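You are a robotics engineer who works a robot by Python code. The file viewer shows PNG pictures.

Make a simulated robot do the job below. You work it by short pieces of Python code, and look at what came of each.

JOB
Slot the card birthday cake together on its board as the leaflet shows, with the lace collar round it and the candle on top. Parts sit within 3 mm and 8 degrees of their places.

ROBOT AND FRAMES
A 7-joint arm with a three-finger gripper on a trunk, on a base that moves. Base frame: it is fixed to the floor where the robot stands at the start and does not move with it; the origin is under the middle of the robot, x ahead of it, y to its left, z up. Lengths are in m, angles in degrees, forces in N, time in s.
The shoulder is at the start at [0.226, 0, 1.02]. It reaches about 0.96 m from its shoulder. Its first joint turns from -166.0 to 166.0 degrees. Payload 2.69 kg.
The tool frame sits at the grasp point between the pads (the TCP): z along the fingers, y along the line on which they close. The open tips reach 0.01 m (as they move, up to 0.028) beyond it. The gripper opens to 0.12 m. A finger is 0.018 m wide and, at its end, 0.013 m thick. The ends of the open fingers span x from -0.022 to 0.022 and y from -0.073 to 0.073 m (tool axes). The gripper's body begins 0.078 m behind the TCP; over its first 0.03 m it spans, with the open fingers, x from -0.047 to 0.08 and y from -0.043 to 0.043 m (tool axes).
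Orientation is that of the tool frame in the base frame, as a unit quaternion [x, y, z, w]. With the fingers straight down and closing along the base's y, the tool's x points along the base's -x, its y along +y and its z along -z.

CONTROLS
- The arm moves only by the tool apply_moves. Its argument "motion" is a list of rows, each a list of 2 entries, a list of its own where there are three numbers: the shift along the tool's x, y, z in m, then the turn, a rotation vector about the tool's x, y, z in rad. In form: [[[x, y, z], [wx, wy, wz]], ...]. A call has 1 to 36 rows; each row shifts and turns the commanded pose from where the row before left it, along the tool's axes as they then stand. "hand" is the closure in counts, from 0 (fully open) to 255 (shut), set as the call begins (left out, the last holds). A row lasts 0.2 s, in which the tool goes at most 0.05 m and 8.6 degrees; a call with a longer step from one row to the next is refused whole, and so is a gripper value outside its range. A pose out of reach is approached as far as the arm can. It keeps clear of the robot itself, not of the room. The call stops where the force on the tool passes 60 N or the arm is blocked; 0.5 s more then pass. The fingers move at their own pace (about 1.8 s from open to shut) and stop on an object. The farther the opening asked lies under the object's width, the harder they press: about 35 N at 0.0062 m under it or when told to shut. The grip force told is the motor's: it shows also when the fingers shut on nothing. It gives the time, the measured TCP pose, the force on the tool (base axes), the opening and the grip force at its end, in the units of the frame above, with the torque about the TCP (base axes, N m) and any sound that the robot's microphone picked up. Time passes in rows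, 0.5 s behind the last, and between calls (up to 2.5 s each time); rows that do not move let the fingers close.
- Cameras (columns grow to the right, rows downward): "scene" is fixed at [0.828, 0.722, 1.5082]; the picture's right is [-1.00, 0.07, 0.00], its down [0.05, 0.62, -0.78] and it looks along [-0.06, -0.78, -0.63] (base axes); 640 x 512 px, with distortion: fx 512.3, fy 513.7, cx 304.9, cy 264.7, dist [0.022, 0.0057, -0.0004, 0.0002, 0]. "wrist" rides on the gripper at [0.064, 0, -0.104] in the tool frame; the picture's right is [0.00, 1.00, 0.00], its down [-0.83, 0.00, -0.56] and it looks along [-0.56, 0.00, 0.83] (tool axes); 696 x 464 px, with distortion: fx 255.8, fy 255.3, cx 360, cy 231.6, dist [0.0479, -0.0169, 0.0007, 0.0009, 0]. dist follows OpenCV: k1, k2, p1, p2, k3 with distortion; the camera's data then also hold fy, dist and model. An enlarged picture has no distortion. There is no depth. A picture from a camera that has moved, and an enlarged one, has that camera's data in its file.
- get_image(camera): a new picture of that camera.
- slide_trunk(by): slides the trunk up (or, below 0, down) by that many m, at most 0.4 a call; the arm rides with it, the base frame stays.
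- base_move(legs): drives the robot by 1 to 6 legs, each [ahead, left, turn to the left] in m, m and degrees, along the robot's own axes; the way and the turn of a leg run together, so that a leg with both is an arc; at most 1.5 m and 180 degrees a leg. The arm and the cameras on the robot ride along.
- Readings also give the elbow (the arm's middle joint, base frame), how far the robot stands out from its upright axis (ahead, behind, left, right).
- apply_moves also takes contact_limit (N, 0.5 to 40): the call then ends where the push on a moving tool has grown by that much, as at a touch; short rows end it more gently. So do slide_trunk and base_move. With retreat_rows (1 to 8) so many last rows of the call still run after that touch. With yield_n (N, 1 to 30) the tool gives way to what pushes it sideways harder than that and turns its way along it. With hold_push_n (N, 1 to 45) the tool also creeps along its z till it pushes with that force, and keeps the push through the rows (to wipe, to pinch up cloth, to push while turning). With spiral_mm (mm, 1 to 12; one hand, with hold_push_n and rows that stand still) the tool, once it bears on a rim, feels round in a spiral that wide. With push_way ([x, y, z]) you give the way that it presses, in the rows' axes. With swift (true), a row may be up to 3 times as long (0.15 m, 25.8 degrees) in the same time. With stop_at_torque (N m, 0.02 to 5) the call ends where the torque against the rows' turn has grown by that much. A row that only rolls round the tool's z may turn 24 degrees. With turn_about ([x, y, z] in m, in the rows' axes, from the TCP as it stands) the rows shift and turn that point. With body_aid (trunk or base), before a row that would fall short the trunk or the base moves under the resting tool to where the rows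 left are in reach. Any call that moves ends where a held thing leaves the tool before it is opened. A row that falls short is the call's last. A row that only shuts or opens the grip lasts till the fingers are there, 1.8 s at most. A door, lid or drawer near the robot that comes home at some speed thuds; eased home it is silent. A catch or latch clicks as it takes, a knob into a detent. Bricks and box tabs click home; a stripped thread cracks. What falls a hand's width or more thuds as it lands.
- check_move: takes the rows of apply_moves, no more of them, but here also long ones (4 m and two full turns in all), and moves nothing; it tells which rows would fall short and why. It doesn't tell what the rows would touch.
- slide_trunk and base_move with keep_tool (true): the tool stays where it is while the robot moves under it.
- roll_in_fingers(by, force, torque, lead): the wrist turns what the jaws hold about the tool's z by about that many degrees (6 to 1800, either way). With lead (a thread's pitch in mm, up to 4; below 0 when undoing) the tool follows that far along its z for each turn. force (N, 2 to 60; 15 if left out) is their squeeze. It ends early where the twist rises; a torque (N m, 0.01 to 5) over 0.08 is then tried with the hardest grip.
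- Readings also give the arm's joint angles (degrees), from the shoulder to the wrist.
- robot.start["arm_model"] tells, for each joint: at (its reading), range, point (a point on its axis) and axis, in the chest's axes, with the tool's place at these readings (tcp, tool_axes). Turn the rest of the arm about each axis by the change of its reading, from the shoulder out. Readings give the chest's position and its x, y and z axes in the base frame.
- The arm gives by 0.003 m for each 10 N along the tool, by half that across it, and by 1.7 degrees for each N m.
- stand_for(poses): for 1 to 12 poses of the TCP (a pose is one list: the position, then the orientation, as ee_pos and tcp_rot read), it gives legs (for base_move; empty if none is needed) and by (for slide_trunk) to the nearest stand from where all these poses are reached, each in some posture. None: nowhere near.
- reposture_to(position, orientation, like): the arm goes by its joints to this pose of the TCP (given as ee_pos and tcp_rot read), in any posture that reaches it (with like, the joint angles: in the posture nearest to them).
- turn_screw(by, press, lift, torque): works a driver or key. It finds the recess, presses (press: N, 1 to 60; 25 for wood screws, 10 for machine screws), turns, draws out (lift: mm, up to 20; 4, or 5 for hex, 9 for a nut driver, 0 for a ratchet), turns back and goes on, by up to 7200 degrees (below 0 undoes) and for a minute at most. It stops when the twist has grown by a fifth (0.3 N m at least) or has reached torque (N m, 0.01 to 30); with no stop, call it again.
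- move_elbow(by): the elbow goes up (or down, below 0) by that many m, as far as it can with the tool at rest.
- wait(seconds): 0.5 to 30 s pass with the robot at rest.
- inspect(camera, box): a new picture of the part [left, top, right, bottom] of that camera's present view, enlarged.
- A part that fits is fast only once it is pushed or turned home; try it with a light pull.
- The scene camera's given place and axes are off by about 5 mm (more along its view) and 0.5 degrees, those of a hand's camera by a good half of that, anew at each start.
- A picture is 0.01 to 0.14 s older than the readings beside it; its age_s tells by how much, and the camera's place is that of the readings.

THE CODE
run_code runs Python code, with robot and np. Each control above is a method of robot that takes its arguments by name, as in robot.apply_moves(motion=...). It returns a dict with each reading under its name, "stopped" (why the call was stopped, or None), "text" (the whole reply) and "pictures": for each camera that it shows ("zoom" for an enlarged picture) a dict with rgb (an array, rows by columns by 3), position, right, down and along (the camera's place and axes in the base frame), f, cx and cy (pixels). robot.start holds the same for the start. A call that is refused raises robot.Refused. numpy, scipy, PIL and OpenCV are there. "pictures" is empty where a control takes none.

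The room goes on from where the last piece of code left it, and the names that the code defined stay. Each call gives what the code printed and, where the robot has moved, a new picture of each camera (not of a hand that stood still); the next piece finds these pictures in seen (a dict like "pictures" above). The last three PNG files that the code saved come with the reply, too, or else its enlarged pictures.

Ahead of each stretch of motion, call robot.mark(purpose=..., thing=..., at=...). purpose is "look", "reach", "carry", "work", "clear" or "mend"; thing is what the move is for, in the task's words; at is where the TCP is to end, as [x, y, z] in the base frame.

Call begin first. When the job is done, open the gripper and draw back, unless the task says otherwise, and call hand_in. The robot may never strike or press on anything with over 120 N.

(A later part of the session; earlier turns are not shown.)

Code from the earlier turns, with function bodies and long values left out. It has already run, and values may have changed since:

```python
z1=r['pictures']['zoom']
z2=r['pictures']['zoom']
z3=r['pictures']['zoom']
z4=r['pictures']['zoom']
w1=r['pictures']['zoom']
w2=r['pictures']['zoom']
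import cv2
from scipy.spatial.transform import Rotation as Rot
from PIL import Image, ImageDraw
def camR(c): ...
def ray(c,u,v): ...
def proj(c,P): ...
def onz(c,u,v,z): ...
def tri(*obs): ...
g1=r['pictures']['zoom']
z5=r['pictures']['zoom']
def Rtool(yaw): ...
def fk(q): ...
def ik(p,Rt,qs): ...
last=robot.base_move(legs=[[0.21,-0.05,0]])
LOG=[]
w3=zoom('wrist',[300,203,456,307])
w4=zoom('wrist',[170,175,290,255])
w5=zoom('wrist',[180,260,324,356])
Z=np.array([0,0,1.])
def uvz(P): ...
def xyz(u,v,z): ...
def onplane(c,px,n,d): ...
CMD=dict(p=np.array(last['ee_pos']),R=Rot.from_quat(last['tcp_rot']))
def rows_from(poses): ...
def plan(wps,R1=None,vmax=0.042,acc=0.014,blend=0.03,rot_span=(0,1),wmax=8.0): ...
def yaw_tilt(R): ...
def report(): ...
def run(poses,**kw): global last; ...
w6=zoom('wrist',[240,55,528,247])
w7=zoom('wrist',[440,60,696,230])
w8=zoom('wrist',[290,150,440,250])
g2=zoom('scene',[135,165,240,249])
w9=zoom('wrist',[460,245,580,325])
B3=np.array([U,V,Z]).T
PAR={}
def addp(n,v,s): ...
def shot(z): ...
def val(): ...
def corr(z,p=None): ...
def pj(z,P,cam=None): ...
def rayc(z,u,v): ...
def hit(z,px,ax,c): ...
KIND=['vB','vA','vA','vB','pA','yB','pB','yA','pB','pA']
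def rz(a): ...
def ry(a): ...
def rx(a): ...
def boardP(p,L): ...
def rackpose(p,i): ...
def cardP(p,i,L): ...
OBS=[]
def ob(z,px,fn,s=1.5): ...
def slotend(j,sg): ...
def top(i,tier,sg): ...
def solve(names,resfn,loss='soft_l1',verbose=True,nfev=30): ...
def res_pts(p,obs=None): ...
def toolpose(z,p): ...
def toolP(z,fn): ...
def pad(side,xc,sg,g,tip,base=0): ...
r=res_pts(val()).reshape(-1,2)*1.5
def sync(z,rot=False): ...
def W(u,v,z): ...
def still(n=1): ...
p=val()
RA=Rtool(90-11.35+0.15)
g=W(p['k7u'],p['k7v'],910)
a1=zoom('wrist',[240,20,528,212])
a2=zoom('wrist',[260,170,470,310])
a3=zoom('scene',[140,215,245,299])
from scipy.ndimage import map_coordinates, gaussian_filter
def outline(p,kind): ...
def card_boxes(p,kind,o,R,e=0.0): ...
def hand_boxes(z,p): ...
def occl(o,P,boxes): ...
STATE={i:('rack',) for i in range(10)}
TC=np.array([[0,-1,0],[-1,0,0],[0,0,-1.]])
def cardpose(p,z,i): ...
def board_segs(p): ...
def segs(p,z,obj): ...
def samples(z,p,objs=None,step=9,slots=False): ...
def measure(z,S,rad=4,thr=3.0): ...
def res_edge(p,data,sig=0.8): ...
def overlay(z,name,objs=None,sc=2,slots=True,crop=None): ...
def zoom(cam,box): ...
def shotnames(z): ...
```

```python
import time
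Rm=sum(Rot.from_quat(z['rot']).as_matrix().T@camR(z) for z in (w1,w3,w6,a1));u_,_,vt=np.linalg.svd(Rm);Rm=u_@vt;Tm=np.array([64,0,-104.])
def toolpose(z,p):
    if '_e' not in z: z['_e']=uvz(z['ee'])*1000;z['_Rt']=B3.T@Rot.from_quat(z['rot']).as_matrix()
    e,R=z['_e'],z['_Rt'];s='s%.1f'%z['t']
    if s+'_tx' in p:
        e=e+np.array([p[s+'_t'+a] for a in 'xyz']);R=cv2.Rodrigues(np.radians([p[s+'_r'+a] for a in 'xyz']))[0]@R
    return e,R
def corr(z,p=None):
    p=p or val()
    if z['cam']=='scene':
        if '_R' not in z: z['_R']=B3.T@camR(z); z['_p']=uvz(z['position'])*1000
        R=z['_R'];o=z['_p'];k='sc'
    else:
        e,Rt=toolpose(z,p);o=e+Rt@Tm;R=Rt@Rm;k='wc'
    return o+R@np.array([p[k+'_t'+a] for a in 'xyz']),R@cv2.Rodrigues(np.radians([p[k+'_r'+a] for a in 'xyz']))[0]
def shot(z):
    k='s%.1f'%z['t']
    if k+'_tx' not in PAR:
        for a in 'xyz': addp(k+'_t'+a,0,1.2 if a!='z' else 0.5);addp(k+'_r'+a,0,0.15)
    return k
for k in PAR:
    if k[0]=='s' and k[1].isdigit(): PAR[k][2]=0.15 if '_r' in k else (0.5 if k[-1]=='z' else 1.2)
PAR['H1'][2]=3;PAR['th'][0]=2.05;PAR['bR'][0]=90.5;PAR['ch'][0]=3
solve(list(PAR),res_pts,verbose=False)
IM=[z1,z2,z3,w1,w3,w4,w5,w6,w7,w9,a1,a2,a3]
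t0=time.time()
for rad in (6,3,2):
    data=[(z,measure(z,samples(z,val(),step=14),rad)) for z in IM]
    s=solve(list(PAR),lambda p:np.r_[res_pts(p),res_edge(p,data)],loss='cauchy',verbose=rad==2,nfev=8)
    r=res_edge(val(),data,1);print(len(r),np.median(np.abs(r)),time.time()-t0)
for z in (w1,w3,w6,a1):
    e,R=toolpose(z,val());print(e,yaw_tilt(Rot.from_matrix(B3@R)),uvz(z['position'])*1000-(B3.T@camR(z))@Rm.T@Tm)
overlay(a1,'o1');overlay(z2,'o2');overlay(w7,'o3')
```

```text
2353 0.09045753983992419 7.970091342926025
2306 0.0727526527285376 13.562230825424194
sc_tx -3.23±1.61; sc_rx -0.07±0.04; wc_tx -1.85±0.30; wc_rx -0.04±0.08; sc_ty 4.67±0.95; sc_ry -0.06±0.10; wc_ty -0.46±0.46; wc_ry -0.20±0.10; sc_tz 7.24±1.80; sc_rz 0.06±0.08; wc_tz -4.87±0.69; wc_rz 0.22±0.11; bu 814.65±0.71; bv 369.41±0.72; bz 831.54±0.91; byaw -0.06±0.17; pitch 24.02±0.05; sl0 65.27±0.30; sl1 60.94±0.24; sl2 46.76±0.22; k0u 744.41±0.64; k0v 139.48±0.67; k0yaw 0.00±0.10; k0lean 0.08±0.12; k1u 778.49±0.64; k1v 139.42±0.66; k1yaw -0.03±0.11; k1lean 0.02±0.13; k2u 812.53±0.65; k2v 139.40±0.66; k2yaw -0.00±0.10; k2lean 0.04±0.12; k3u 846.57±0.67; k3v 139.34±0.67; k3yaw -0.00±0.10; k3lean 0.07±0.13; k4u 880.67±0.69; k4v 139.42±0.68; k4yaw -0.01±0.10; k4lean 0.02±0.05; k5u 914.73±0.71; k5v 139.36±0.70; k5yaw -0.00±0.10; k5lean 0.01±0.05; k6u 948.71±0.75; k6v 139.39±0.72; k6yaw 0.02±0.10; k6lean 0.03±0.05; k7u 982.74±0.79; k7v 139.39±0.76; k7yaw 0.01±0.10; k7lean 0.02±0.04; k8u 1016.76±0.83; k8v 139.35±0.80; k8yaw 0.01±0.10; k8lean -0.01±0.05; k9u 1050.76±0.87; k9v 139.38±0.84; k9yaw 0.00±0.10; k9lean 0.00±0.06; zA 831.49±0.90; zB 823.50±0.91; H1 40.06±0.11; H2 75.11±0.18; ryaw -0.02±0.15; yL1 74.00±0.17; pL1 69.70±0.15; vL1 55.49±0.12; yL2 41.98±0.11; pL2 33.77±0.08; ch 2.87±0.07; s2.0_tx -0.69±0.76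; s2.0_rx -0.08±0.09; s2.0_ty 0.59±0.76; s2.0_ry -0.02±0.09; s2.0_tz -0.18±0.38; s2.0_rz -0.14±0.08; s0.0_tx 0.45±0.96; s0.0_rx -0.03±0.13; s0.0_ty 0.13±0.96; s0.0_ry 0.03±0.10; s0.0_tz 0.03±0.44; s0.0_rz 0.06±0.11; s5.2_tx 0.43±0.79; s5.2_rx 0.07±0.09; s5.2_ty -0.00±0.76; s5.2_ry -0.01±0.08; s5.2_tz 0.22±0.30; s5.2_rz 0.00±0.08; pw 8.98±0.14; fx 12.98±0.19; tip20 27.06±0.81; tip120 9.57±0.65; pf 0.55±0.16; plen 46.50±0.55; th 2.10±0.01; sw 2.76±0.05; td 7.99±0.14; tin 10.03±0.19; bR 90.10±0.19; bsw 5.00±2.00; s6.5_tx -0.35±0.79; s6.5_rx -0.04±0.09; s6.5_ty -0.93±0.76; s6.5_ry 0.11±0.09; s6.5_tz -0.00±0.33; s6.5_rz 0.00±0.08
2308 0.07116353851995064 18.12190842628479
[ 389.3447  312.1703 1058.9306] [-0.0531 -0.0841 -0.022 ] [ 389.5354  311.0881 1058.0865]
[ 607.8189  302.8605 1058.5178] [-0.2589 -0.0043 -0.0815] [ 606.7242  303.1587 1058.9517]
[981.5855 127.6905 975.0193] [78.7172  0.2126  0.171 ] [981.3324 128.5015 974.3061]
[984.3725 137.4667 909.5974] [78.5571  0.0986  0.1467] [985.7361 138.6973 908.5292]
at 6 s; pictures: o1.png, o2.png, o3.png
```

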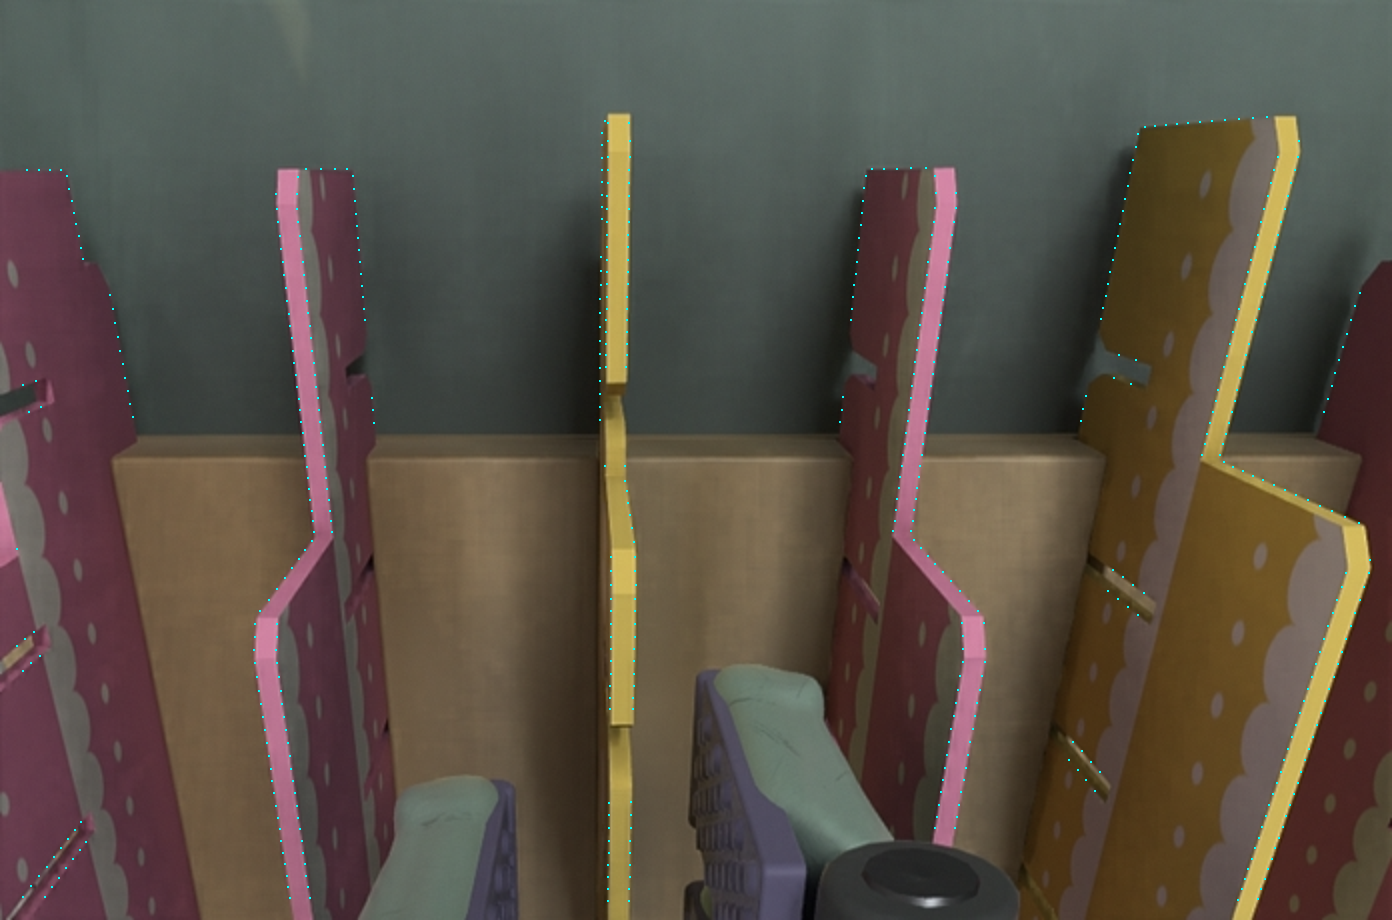

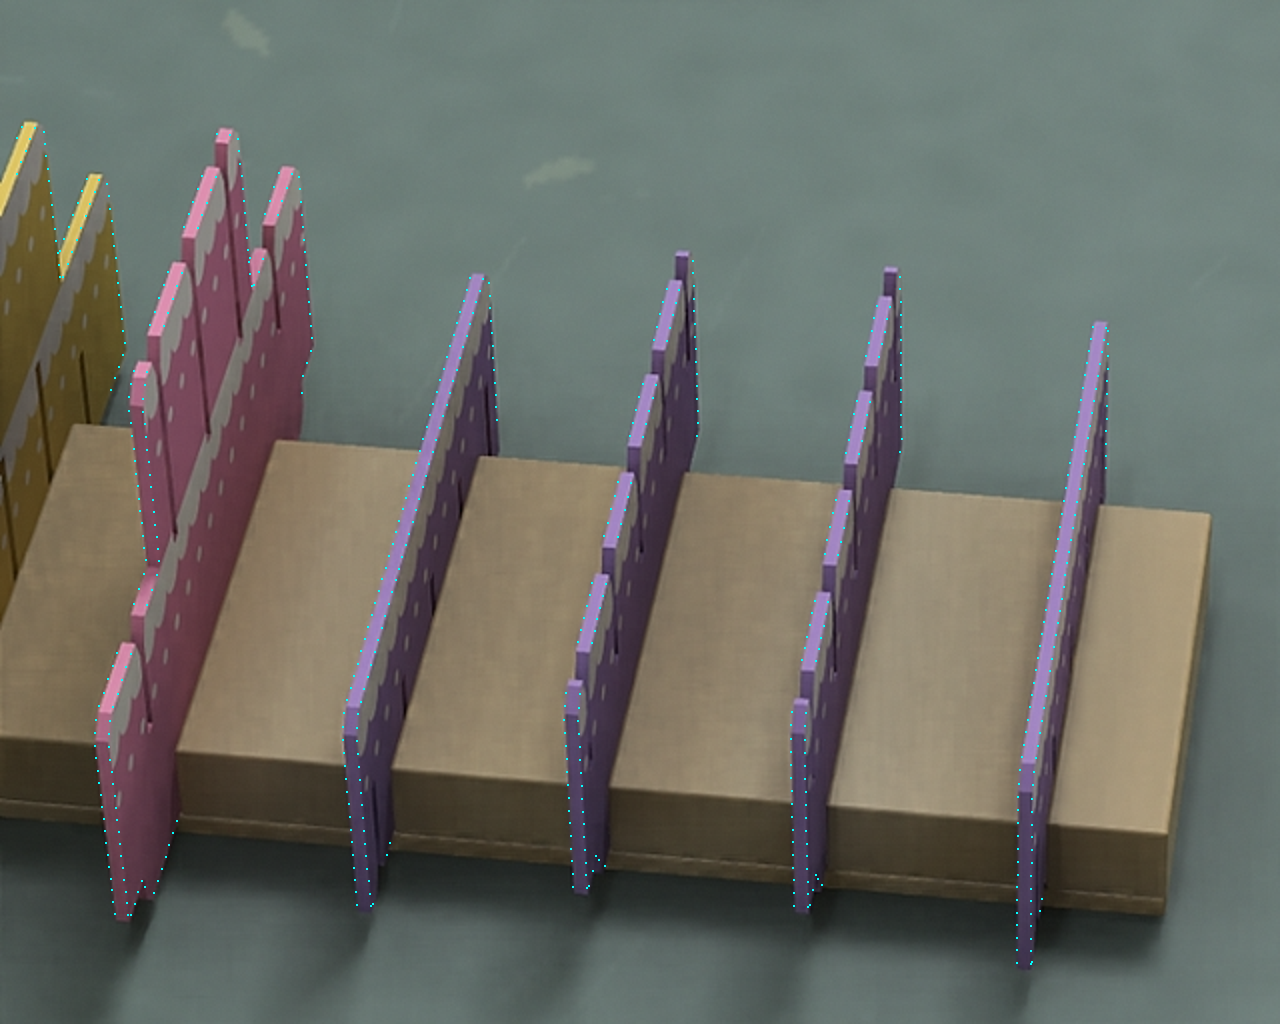

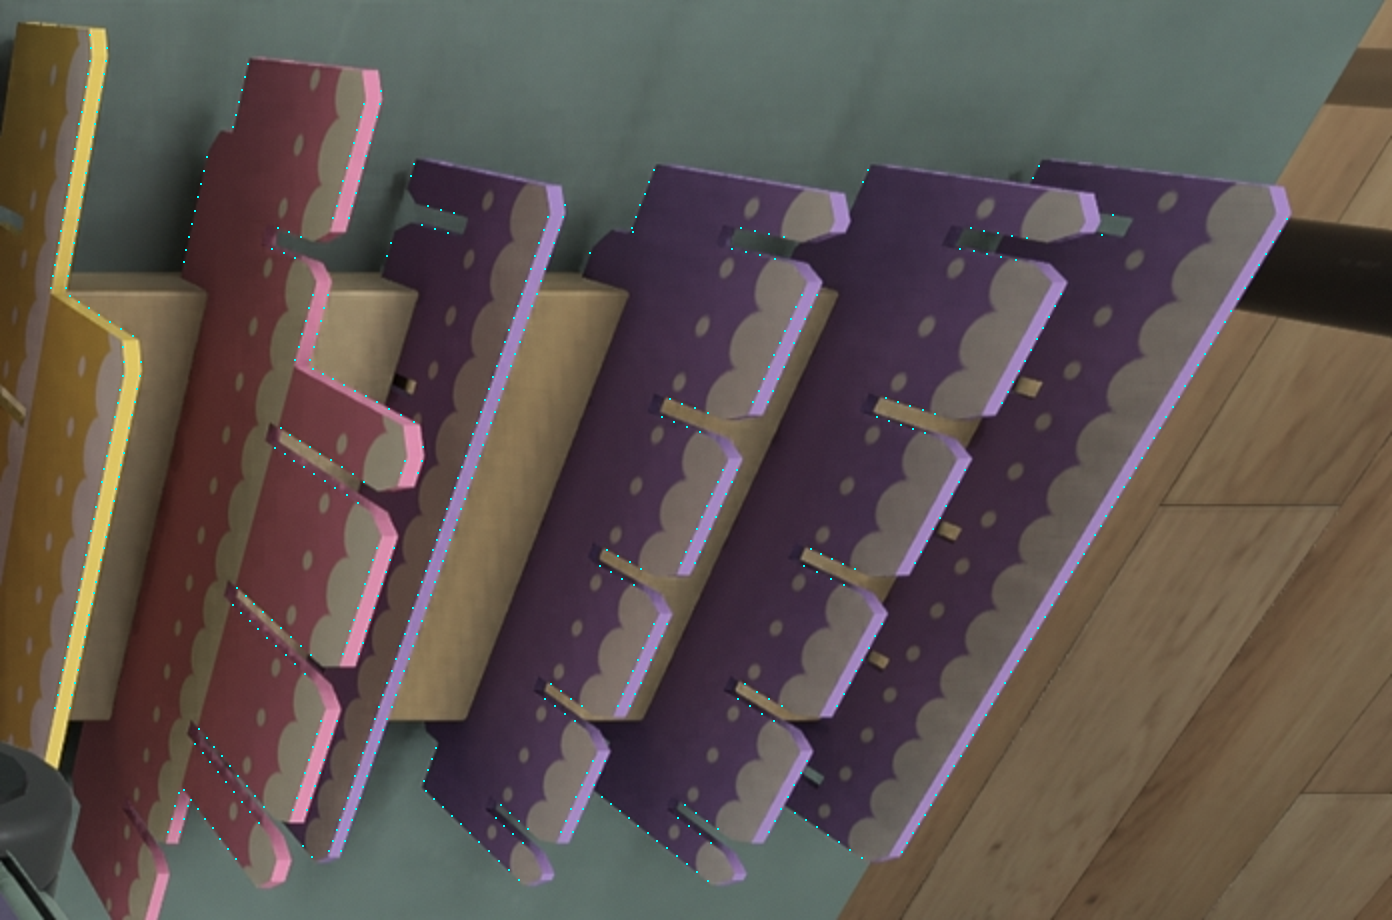

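```python
CAL=list(data)
def fitnow(zs,extra=(),objs=None,rads=(9,6,3,2),verbose=False,step=12):
    names=shotnames(zs[0])+list(extra)
    for rad in rads:
        data=[(z,measure(z,samples(z,val(),objs,step=step),rad)) for z in zs]
        solve(names,lambda p:res_edge(p,data,max(0.8,rad/3)),loss='cauchy',verbose=verbose and rad==rads[-1],nfev=8)
    r=res_edge(val(),data,1);e,R=toolpose(zs[0],val())
    print('fit n=%d med=%.2f frac<0.5px=%.2f'%(len(r),np.median(np.abs(r)),(np.abs(r)<0.5).mean()),'tool',e,yaw_tilt(Rot.from_matrix(B3@R)),'err vs cmd',e-uvz(zs[0]['cmd'][0])*1000)
    return data
def coarse(z,objs=None,span=3.0):
    """grid search of the hand's place on the edge strength"""
    k=shot(z);p=val();S=samples(z,p,objs,step=10)
    im=gaussian_filter(z['rgb'].astype(float),(1.2,1.2,0));gy,gx=np.gradient(im,axis=(0,1))
    P=[];N=[]
    for obj,s in S.items():
        if obj!='board' and z['state'][obj][0]=='hand': continue
        A,Bp=segs(p,z,obj);P.append(A[s['idx']]+(Bp-A)[s['idx']]*s['f'][:,None]);N.append(s['n'])
    P=np.concatenate(P);N=np.concatenate(N);o,R=corr(z,p);best=(-1,None);H,Wd=im.shape[:2]
    for du in np.arange(-span,span+.01,0.33):
      for dv in np.arange(-span,span+.01,0.33):
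        for dz in np.arange(-1.5,1.51,0.5):
            px=np.round(pj(z,P,(o+[du,dv,dz],R))).astype(int);x=np.clip(px[:,0],0,Wd-1);y=np.clip(px[:,1],0,H-1)
            sc=np.sqrt(np.linalg.norm(gx[y,x]*N[:,:1]+gy[y,x]*N[:,1:],axis=1)).sum()
            if sc>best[0]: best=(sc,(du,dv,dz))
    for a,d in zip('xyz',best[1]): PAR[k+'_t'+a][0]+=d
sync(a1)
p=val();RA=Rtool(90-11.35+0.2)
g=W(p['k7u'],p['k7v'],909.6)
run([(g,RA)])
b1=zoom('wrist',[200,20,560,260]);coarse(b1);fitnow([b1]);
```

```text
sync shift [ 1.8617 -1.2287 -0.4026]
t 7.0 stopped None | uvz [983.0324 140.2045 909.8   ] cmd [982.74   139.3879 909.6   ] | ypr [78.55 -0.02  0.16] | F(uvz) [-0.1 -0.4  0. ] M [-0.01  0.04  0.01] gap 0.0199 grip 0.2
    joint angles: [-44.9, 108.0, 90.2, 87.7, -108.0, -90.7, -121.7]
    joints allow a turn about the tool's z of: [290.0, -50.0]
fit n=313 med=0.07 frac<0.5px=0.96 tool [982.2265 139.8888 909.7262] [78.5864  0.0391  0.1388] err vs cmd [-0.5135  0.5009  0.1262]
at 7 s; pictures: scene, wrist, 042_zoom.png
```

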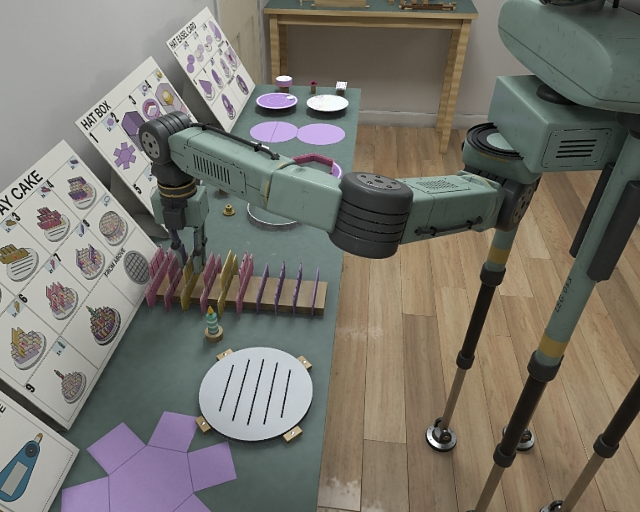

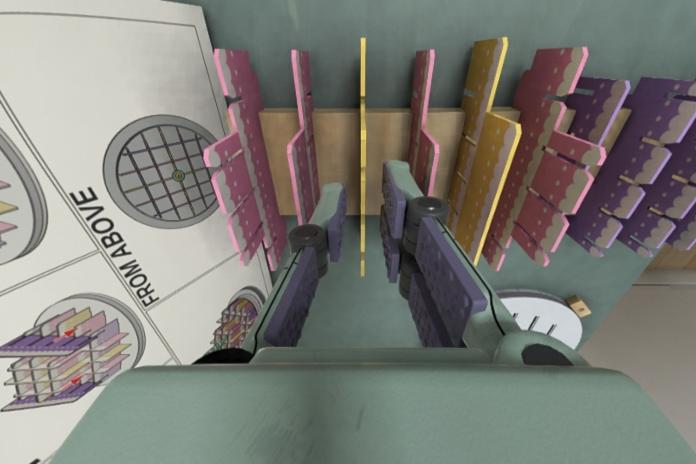

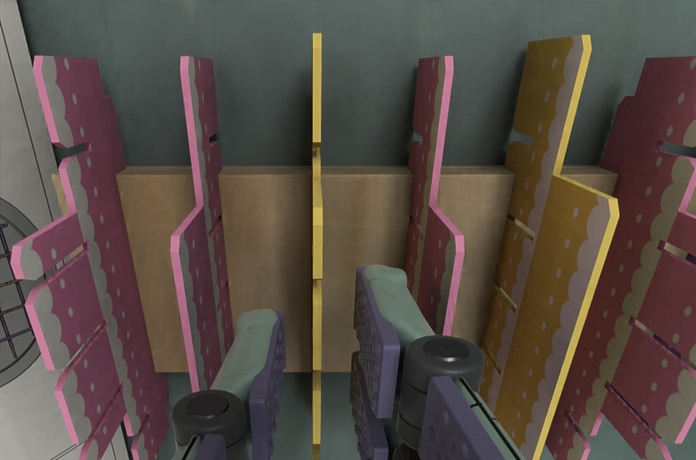

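```python
def grab(i):
    p=val();k='h%d'%i
    run(still(1),hand=255)
    zl=LOG[-1];e,R=toolpose(zl,p);o,Rc=cardpose(p,zl,i);Ht=p['H1'] if KIND[i][0]=='v' else p['H2']
    t=(R@TC).T@(o+Rc@np.array([0,0,Ht])-e)
    addp(k+'u',0,1);addp(k+'v',t[1],1.5);addp(k+'z',t[2],2);addp(k+'yaw',0,0.7);addp(k+'lean',0,1);addp(k+'pit',0,1)
    STATE[i]=('hand',k);return [k+a for a in ('u','v','z','yaw','lean','pit')]
HN=grab(7)
b2=zoom('wrist',[200,20,560,260]);b3=zoom('scene',[135,220,260,320])
fitnow([b2,b3],HN,verbose=True);
```

```text
t 8.0 stopped None | uvz [983.1501 140.1261 909.7   ] cmd [982.74   139.3879 909.6   ] | ypr [78.55 -0.02  0.16] | F(uvz) [ 0.3 -0.9 -0.2] M [-0.04  0.02  0.  ] gap 0.0019 grip 31.2
    mean force: [0.16, 0.02, -0.11]
    joint angles: [-44.9, 108.0, 90.2, 87.7, -107.9, -90.6, -121.7]
    joints allow a turn about the tool's z of: [290.0, -50.0]
s8.0_tx -0.81±0.04; s8.0_ty -0.31±0.04; s8.0_tz -0.08±0.05; s8.0_rx -0.03±0.05; s8.0_ry 0.03±0.04; s8.0_rz 0.04±0.02; h7u -0.26±0.08; h7v -0.37±0.26; h7z -2.89±0.29; h7yaw -0.09±0.07; h7lean -0.32±0.10; h7pit 0.10±0.25
fit n=756 med=0.08 frac<0.5px=0.95 tool [982.3374 139.818  909.6238] [78.5934  0.0176  0.14  ] err vs cmd [-0.4026  0.4301  0.0238]
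at 8 s; pictures: scene, wrist, 045_zoom.png, 046_zoom.png
```

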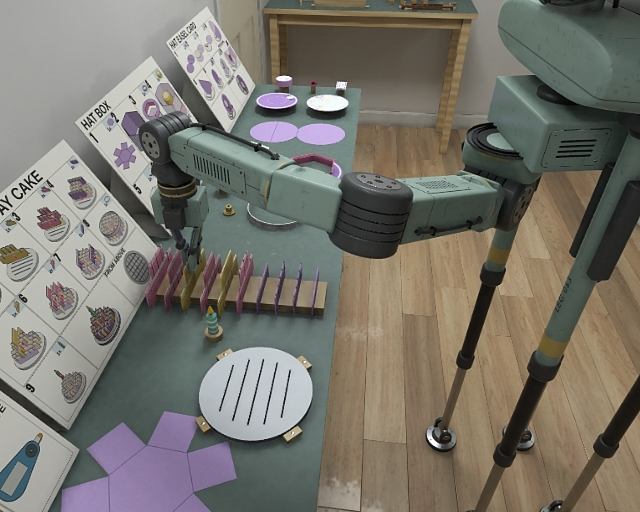

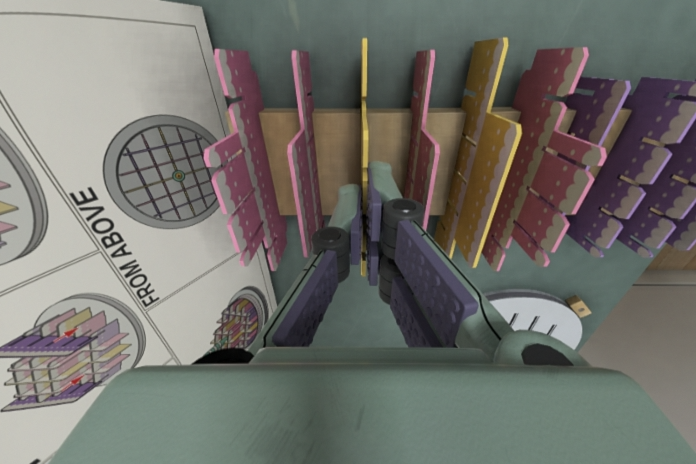

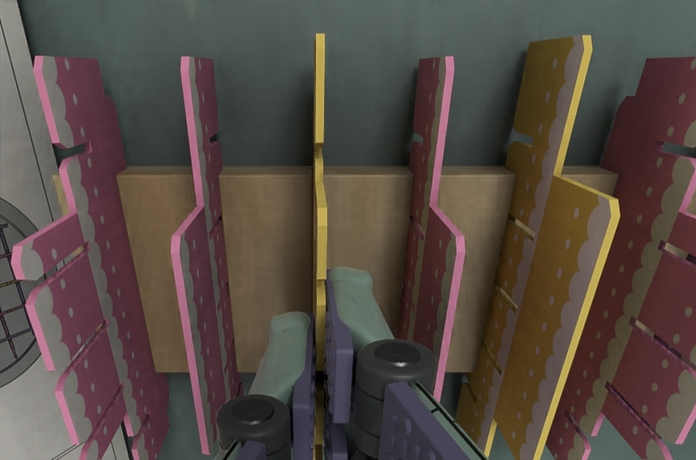

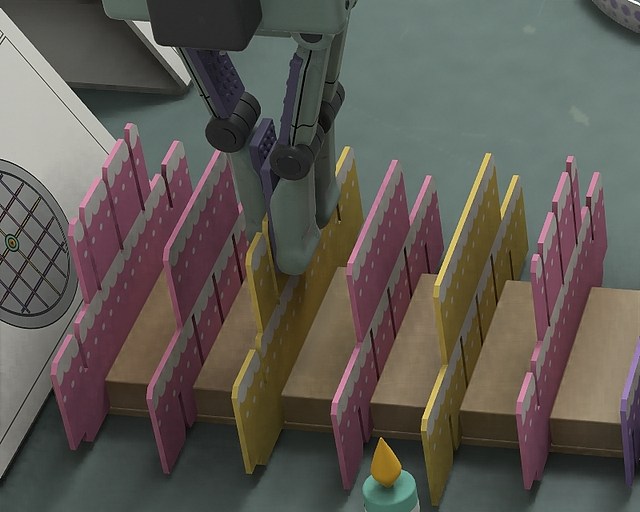

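```python
def target(i,j,dz=0):
    """tool pose that puts card i at place j, dz above home"""
    p=val();k='h%d'%i;Ht=p['H1'] if KIND[i][0]=='v' else p['H2']
    Rl=rz(p[k+'yaw'])@ry(p[k+'lean'])@rx(p[k+'pit']);t=np.array([p[k+'u'],p[k+'v'],p[k+'z']])
    Rb=rz(p['byaw'])@(rz(-90) if KIND[i][1]=='B' else np.eye(3));o=np.array([p['bu'],p['bv'],p['bz']])+Rb@np.array([j*p['pitch'],0,dz])
    R=Rb@Rl.T;e=o-R@(t-Rl@np.array([0,0,Ht]))
    return B3@e/1000,Rot.from_matrix(B3@R@TC.T)
def carderr(z,i,j):
    p=val();o,R=cardpose(p,z,i);Rb=rz(p['byaw'])@(rz(-90) if KIND[i][1]=='B' else np.eye(3))
    d=Rb.T@(o-[p['bu'],p['bv'],p['bz']])-[j*p['pitch'],0,0]
    print('card',i,'foot off (across,along,up)',np.round(d,2),'yaw,lean,pitch',np.round(Rot.from_matrix(Rb.T@R).as_euler('ZYX',degrees=True),2));return d
PAR['h7lean'][0]=0
g,Rg=target(7,0,16)
robot.mark(purpose='carry',thing='yellow card with slots on top',at=list(target(7,0)[0]))
c=CMD['p']
ps=plan([[c[0],c[1],1.018],[g[0],g[1],1.005],g],Rg,blend=0.03)
print(len(ps),robot.check_move(motion=rows_from(ps))['text'])
run(ps)
c1=zoom('wrist',[200,30,530,250]);c2=zoom('scene',[185,320,325,445])
coarse(c1,['board']);fitnow([c1,c2],HN,objs=['board',7],verbose=True);carderr(c1,7,0)
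overlay(c1,'o1');overlay(c2,'o2')
```

```text
14 every row is in reach
t 11.2 stopped None | uvz [815.0348 370.955  924.2   ] cmd [814.9057 369.7862 925.5367] | ypr [78.55 -0.02  0.16] | F(uvz) [-0.2  1.3  0.3] M [ 0.01  0.02 -0.06] gap 0.0019 grip 31.7
    joint angles: [-81.8, 105.2, 82.4, 98.6, -106.1, -95.1, -97.4]
    joints allow a turn about the tool's z of: [270.0, -70.0]
s11.2_tx -0.40±0.17; s11.2_ty 0.31±0.27; s11.2_tz -0.46±0.09; s11.2_rx -0.02±0.13; s11.2_ry 0.08±0.08; s11.2_rz 0.00±0.13; h7u -0.11±0.07; h7v -0.36±0.53; h7z -3.27±0.59; h7yaw -0.13±0.08; h7lean -0.01±0.05; h7pit 0.11±0.55
fit n=269 med=0.09 frac<0.5px=0.94 tool [814.6329 371.2643 923.7356] [78.5558  0.0662  0.1537] err vs cmd [-0.2728  1.4782 -1.8011]
card 7 foot off (across,along,up) [-0.25  1.83 13.82] yaw,lean,pitch [-0.16  0.09  0.25]
at 11 s; pictures: scene, wrist, o1.png, o2.png
```

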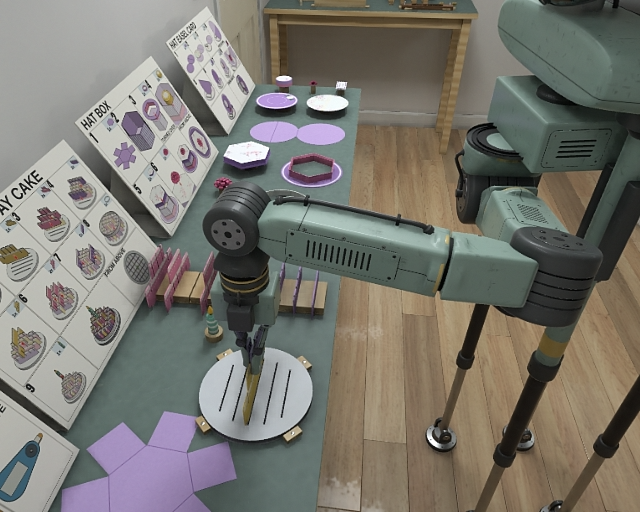

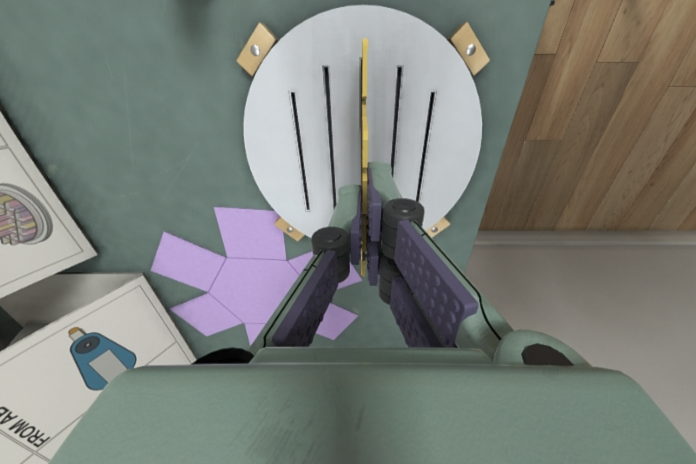

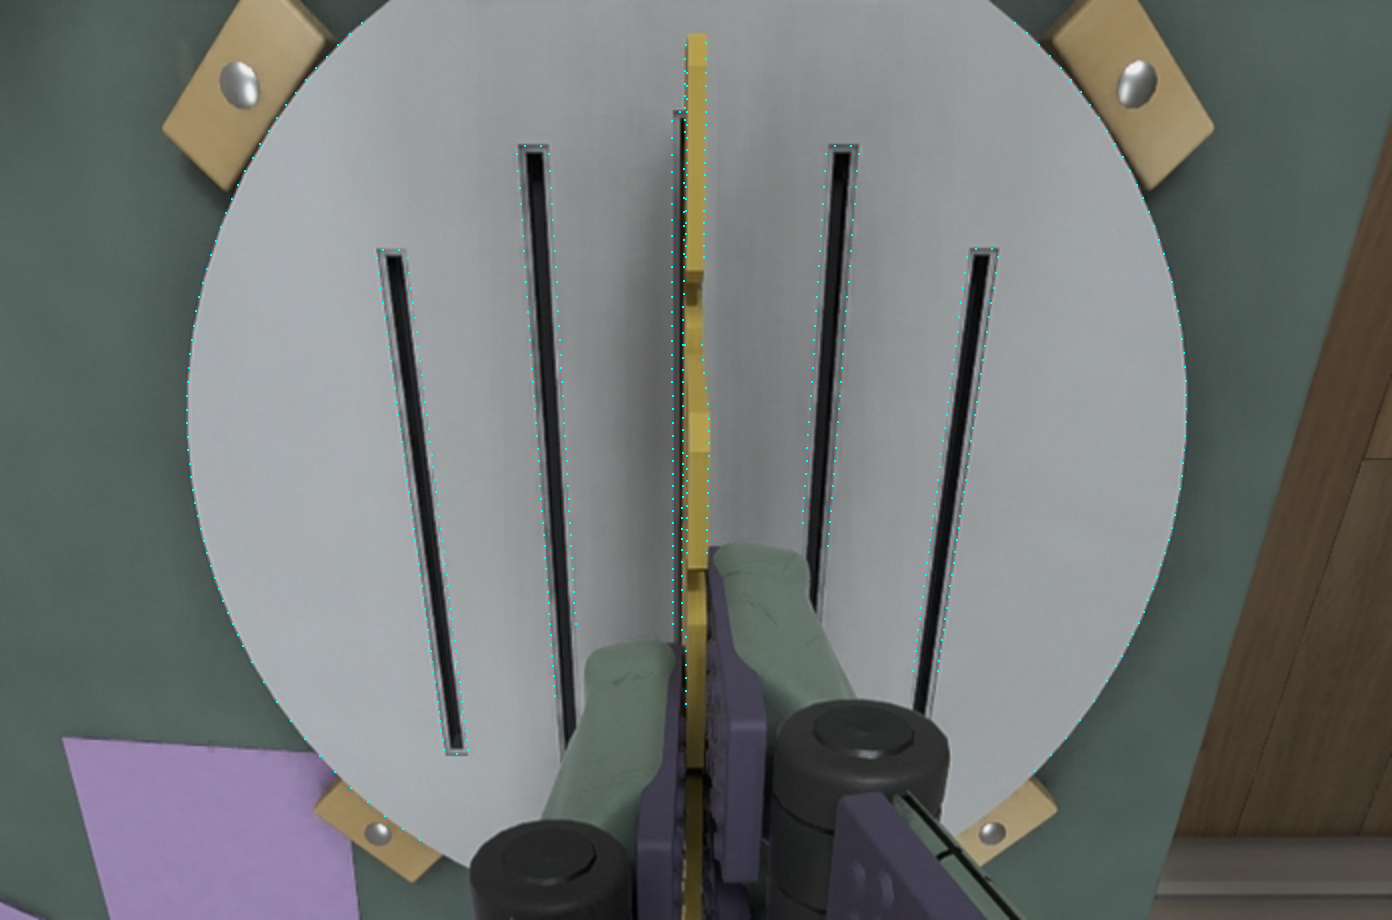

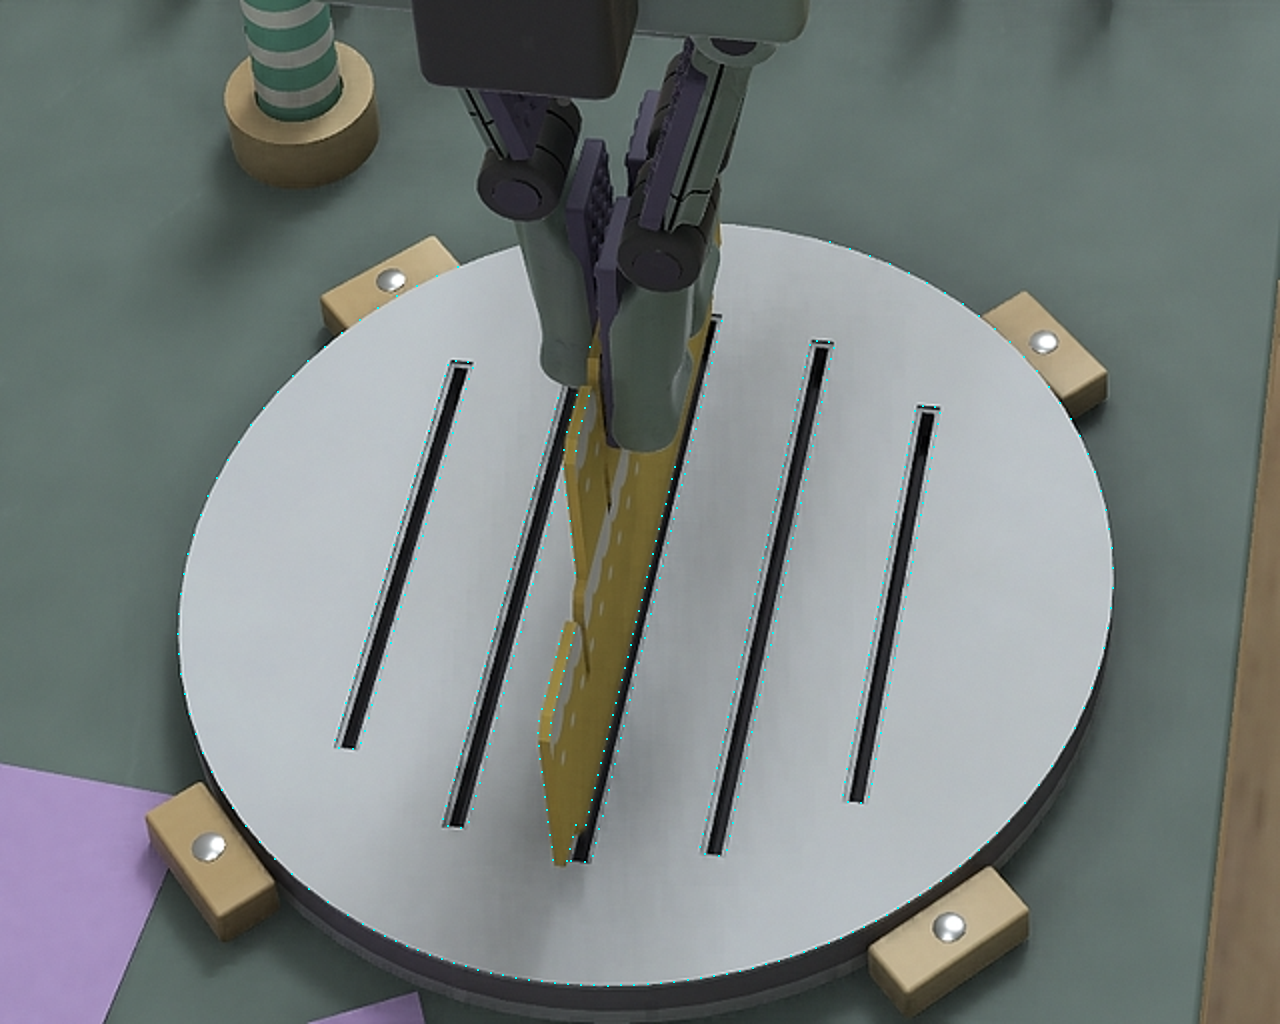

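```python
def insert_path(i,j,z,dz_end,first=3.0,step=4.0,gain=1.0):
    sync(z);d=carderr(z,i,j);p=val();Rb=rz(p['byaw'])@(rz(-90) if KIND[i][1]=='B' else np.eye(3))
    a=CMD['p']+B3@(Rb@np.array([-d[0]*gain,-d[1]*gain,-first]))/1000
    L=d[2]-first-dz_end;n=int(np.ceil(L/step))
    return [(a,CMD['R'])]+[(a-Z*L*(k+1)/n/1000,CMD['R']) for k in range(n)]
PAR['h7z'][0]=-3.0
robot.mark(purpose='work',thing='yellow card with slots on top',at=list(target(7,0)[0]))
run(insert_path(7,0,c1,-0.8,gain=0.85),contact_limit=10)
c1=zoom('wrist',[200,0,530,250]);c2=zoom('scene',[185,320,325,445])
coarse(c1,['board']);fitnow([c1,c2],HN,objs=['board',7],verbose=True);carderr(c1,7,0)
```

```text
sync shift [-0.2728  1.4782 -1.8011]
card 7 foot off (across,along,up) [-0.25  1.82 14.09] yaw,lean,pitch [-0.16  0.09  0.25]
t 12.3 stopped None | uvz [815.4484 368.3862 910.8   ] cmd [814.8446 369.7129 908.8426] | ypr [78.55 -0.03  0.32] | F(uvz) [-0.3  0.5 -0.7] M [ 0.02 -0.02  0.02] gap 0.0019 grip 31.4
    joint angles: [-81.8, 104.1, 83.2, 99.7, -105.0, -94.2, -98.1]
    joints allow a turn about the tool's z of: [270.0, -70.0]
s12.3_tx -0.37±0.18; s12.3_ty 0.66±0.21; s12.3_tz -0.02±0.10; s12.3_rx -0.05±0.12; s12.3_ry 0.05±0.09; s12.3_rz 0.00±0.14; h7u -0.06±0.12; h7v -0.20±0.66; h7z -2.89±0.92; h7yaw -0.13±0.14; h7lean 0.11±0.12; h7pit 0.11±0.72
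fit n=239 med=0.11 frac<0.5px=0.99 tool [815.0736 369.0481 910.7779] [78.5549  0.0277  0.2862] err vs cmd [ 0.229  -0.6648  1.9353]
card 7 foot off (across,along,up) [ 0.11 -0.04  1.24] yaw,lean,pitch [-0.17  0.2   0.39]
at 12 s; pictures: scene, wrist, 054_zoom.png, 055_zoom.png
```

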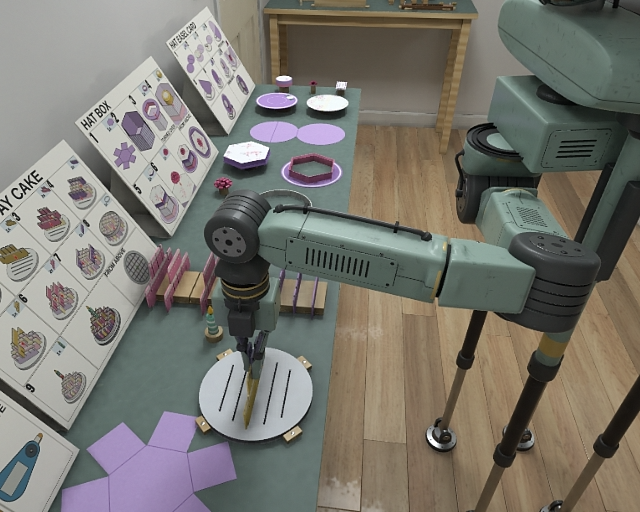

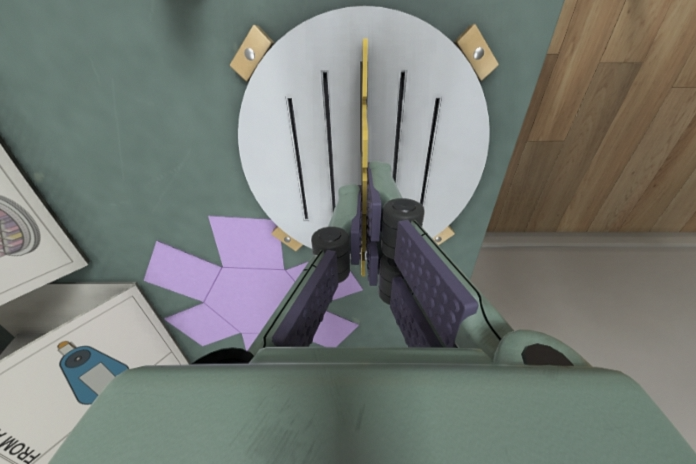

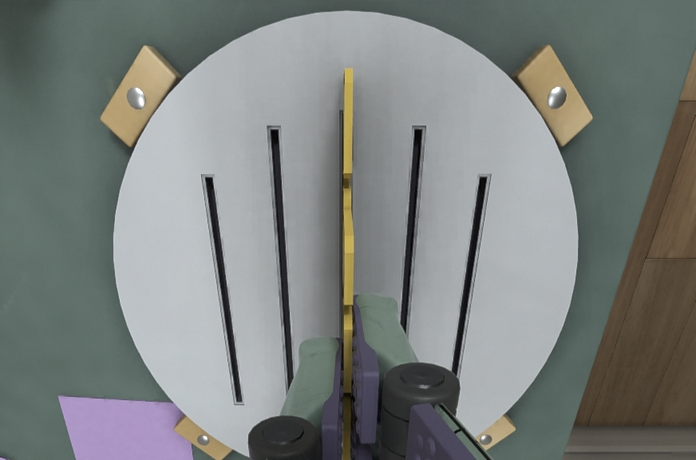

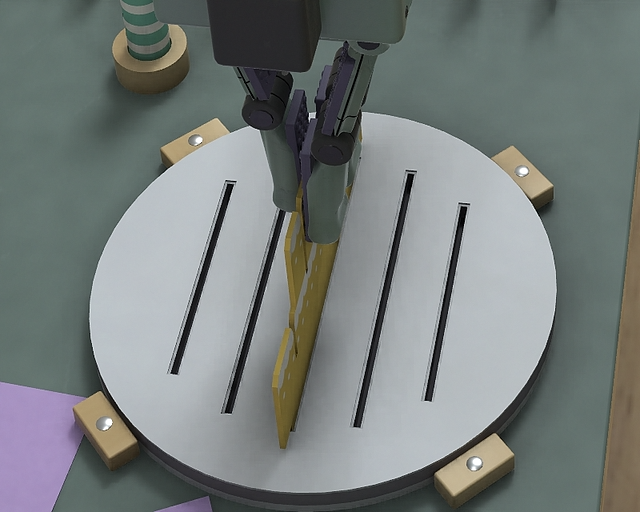

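```python
sync(c1)
run([(CMD['p']-Z*0.001,CMD['R']),(CMD['p']-Z*0.0025,CMD['R'])],contact_limit=8)
c1=zoom('wrist',[200,0,530,250]);c2=zoom('scene',[200,350,305,434])
coarse(c1,['board']);fitnow([c1,c2],HN,objs=['board',7],verbose=True);carderr(c1,7,0)
```

```text
sync shift [ 0.229  -0.6648  1.9353]
t 13.0 stopped None | uvz [816.1927 369.7595 910.    ] cmd [815.0736 369.0481 908.2779] | ypr [78.72  0.16  0.02] | F(uvz) [-0.4  0.4  3.3] M [0.03 0.06 0.05] gap 0.0019 grip 31.2
    joint angles: [-81.6, 104.0, 83.4, 99.5, -104.9, -94.2, -98.1]
    joints allow a turn about the tool's z of: [270.0, -70.0]
s13.0_tx -0.51±0.17; s13.0_ty -0.13±0.21; s13.0_tz -0.29±0.10; s13.0_rx 0.01±0.12; s13.0_ry 0.06±0.09; s13.0_rz 0.00±0.14; h7u 0.15±0.12; h7v -0.05±0.60; h7z -2.39±0.84; h7yaw -0.33±0.12; h7lean 0.15±0.11; h7pit -0.08±0.51
fit n=214 med=0.14 frac<0.5px=0.77 tool [815.6867 369.6321 909.7058] [78.7172  0.2216  0.0336] err vs cmd [0.6132 0.584  1.4278]
card 7 foot off (across,along,up) [0.69 0.05 0.67] yaw,lean,pitch [-0.2   0.37 -0.1 ]
at 13 s; pictures: scene, wrist, 058_zoom.png, 059_zoom.png
```

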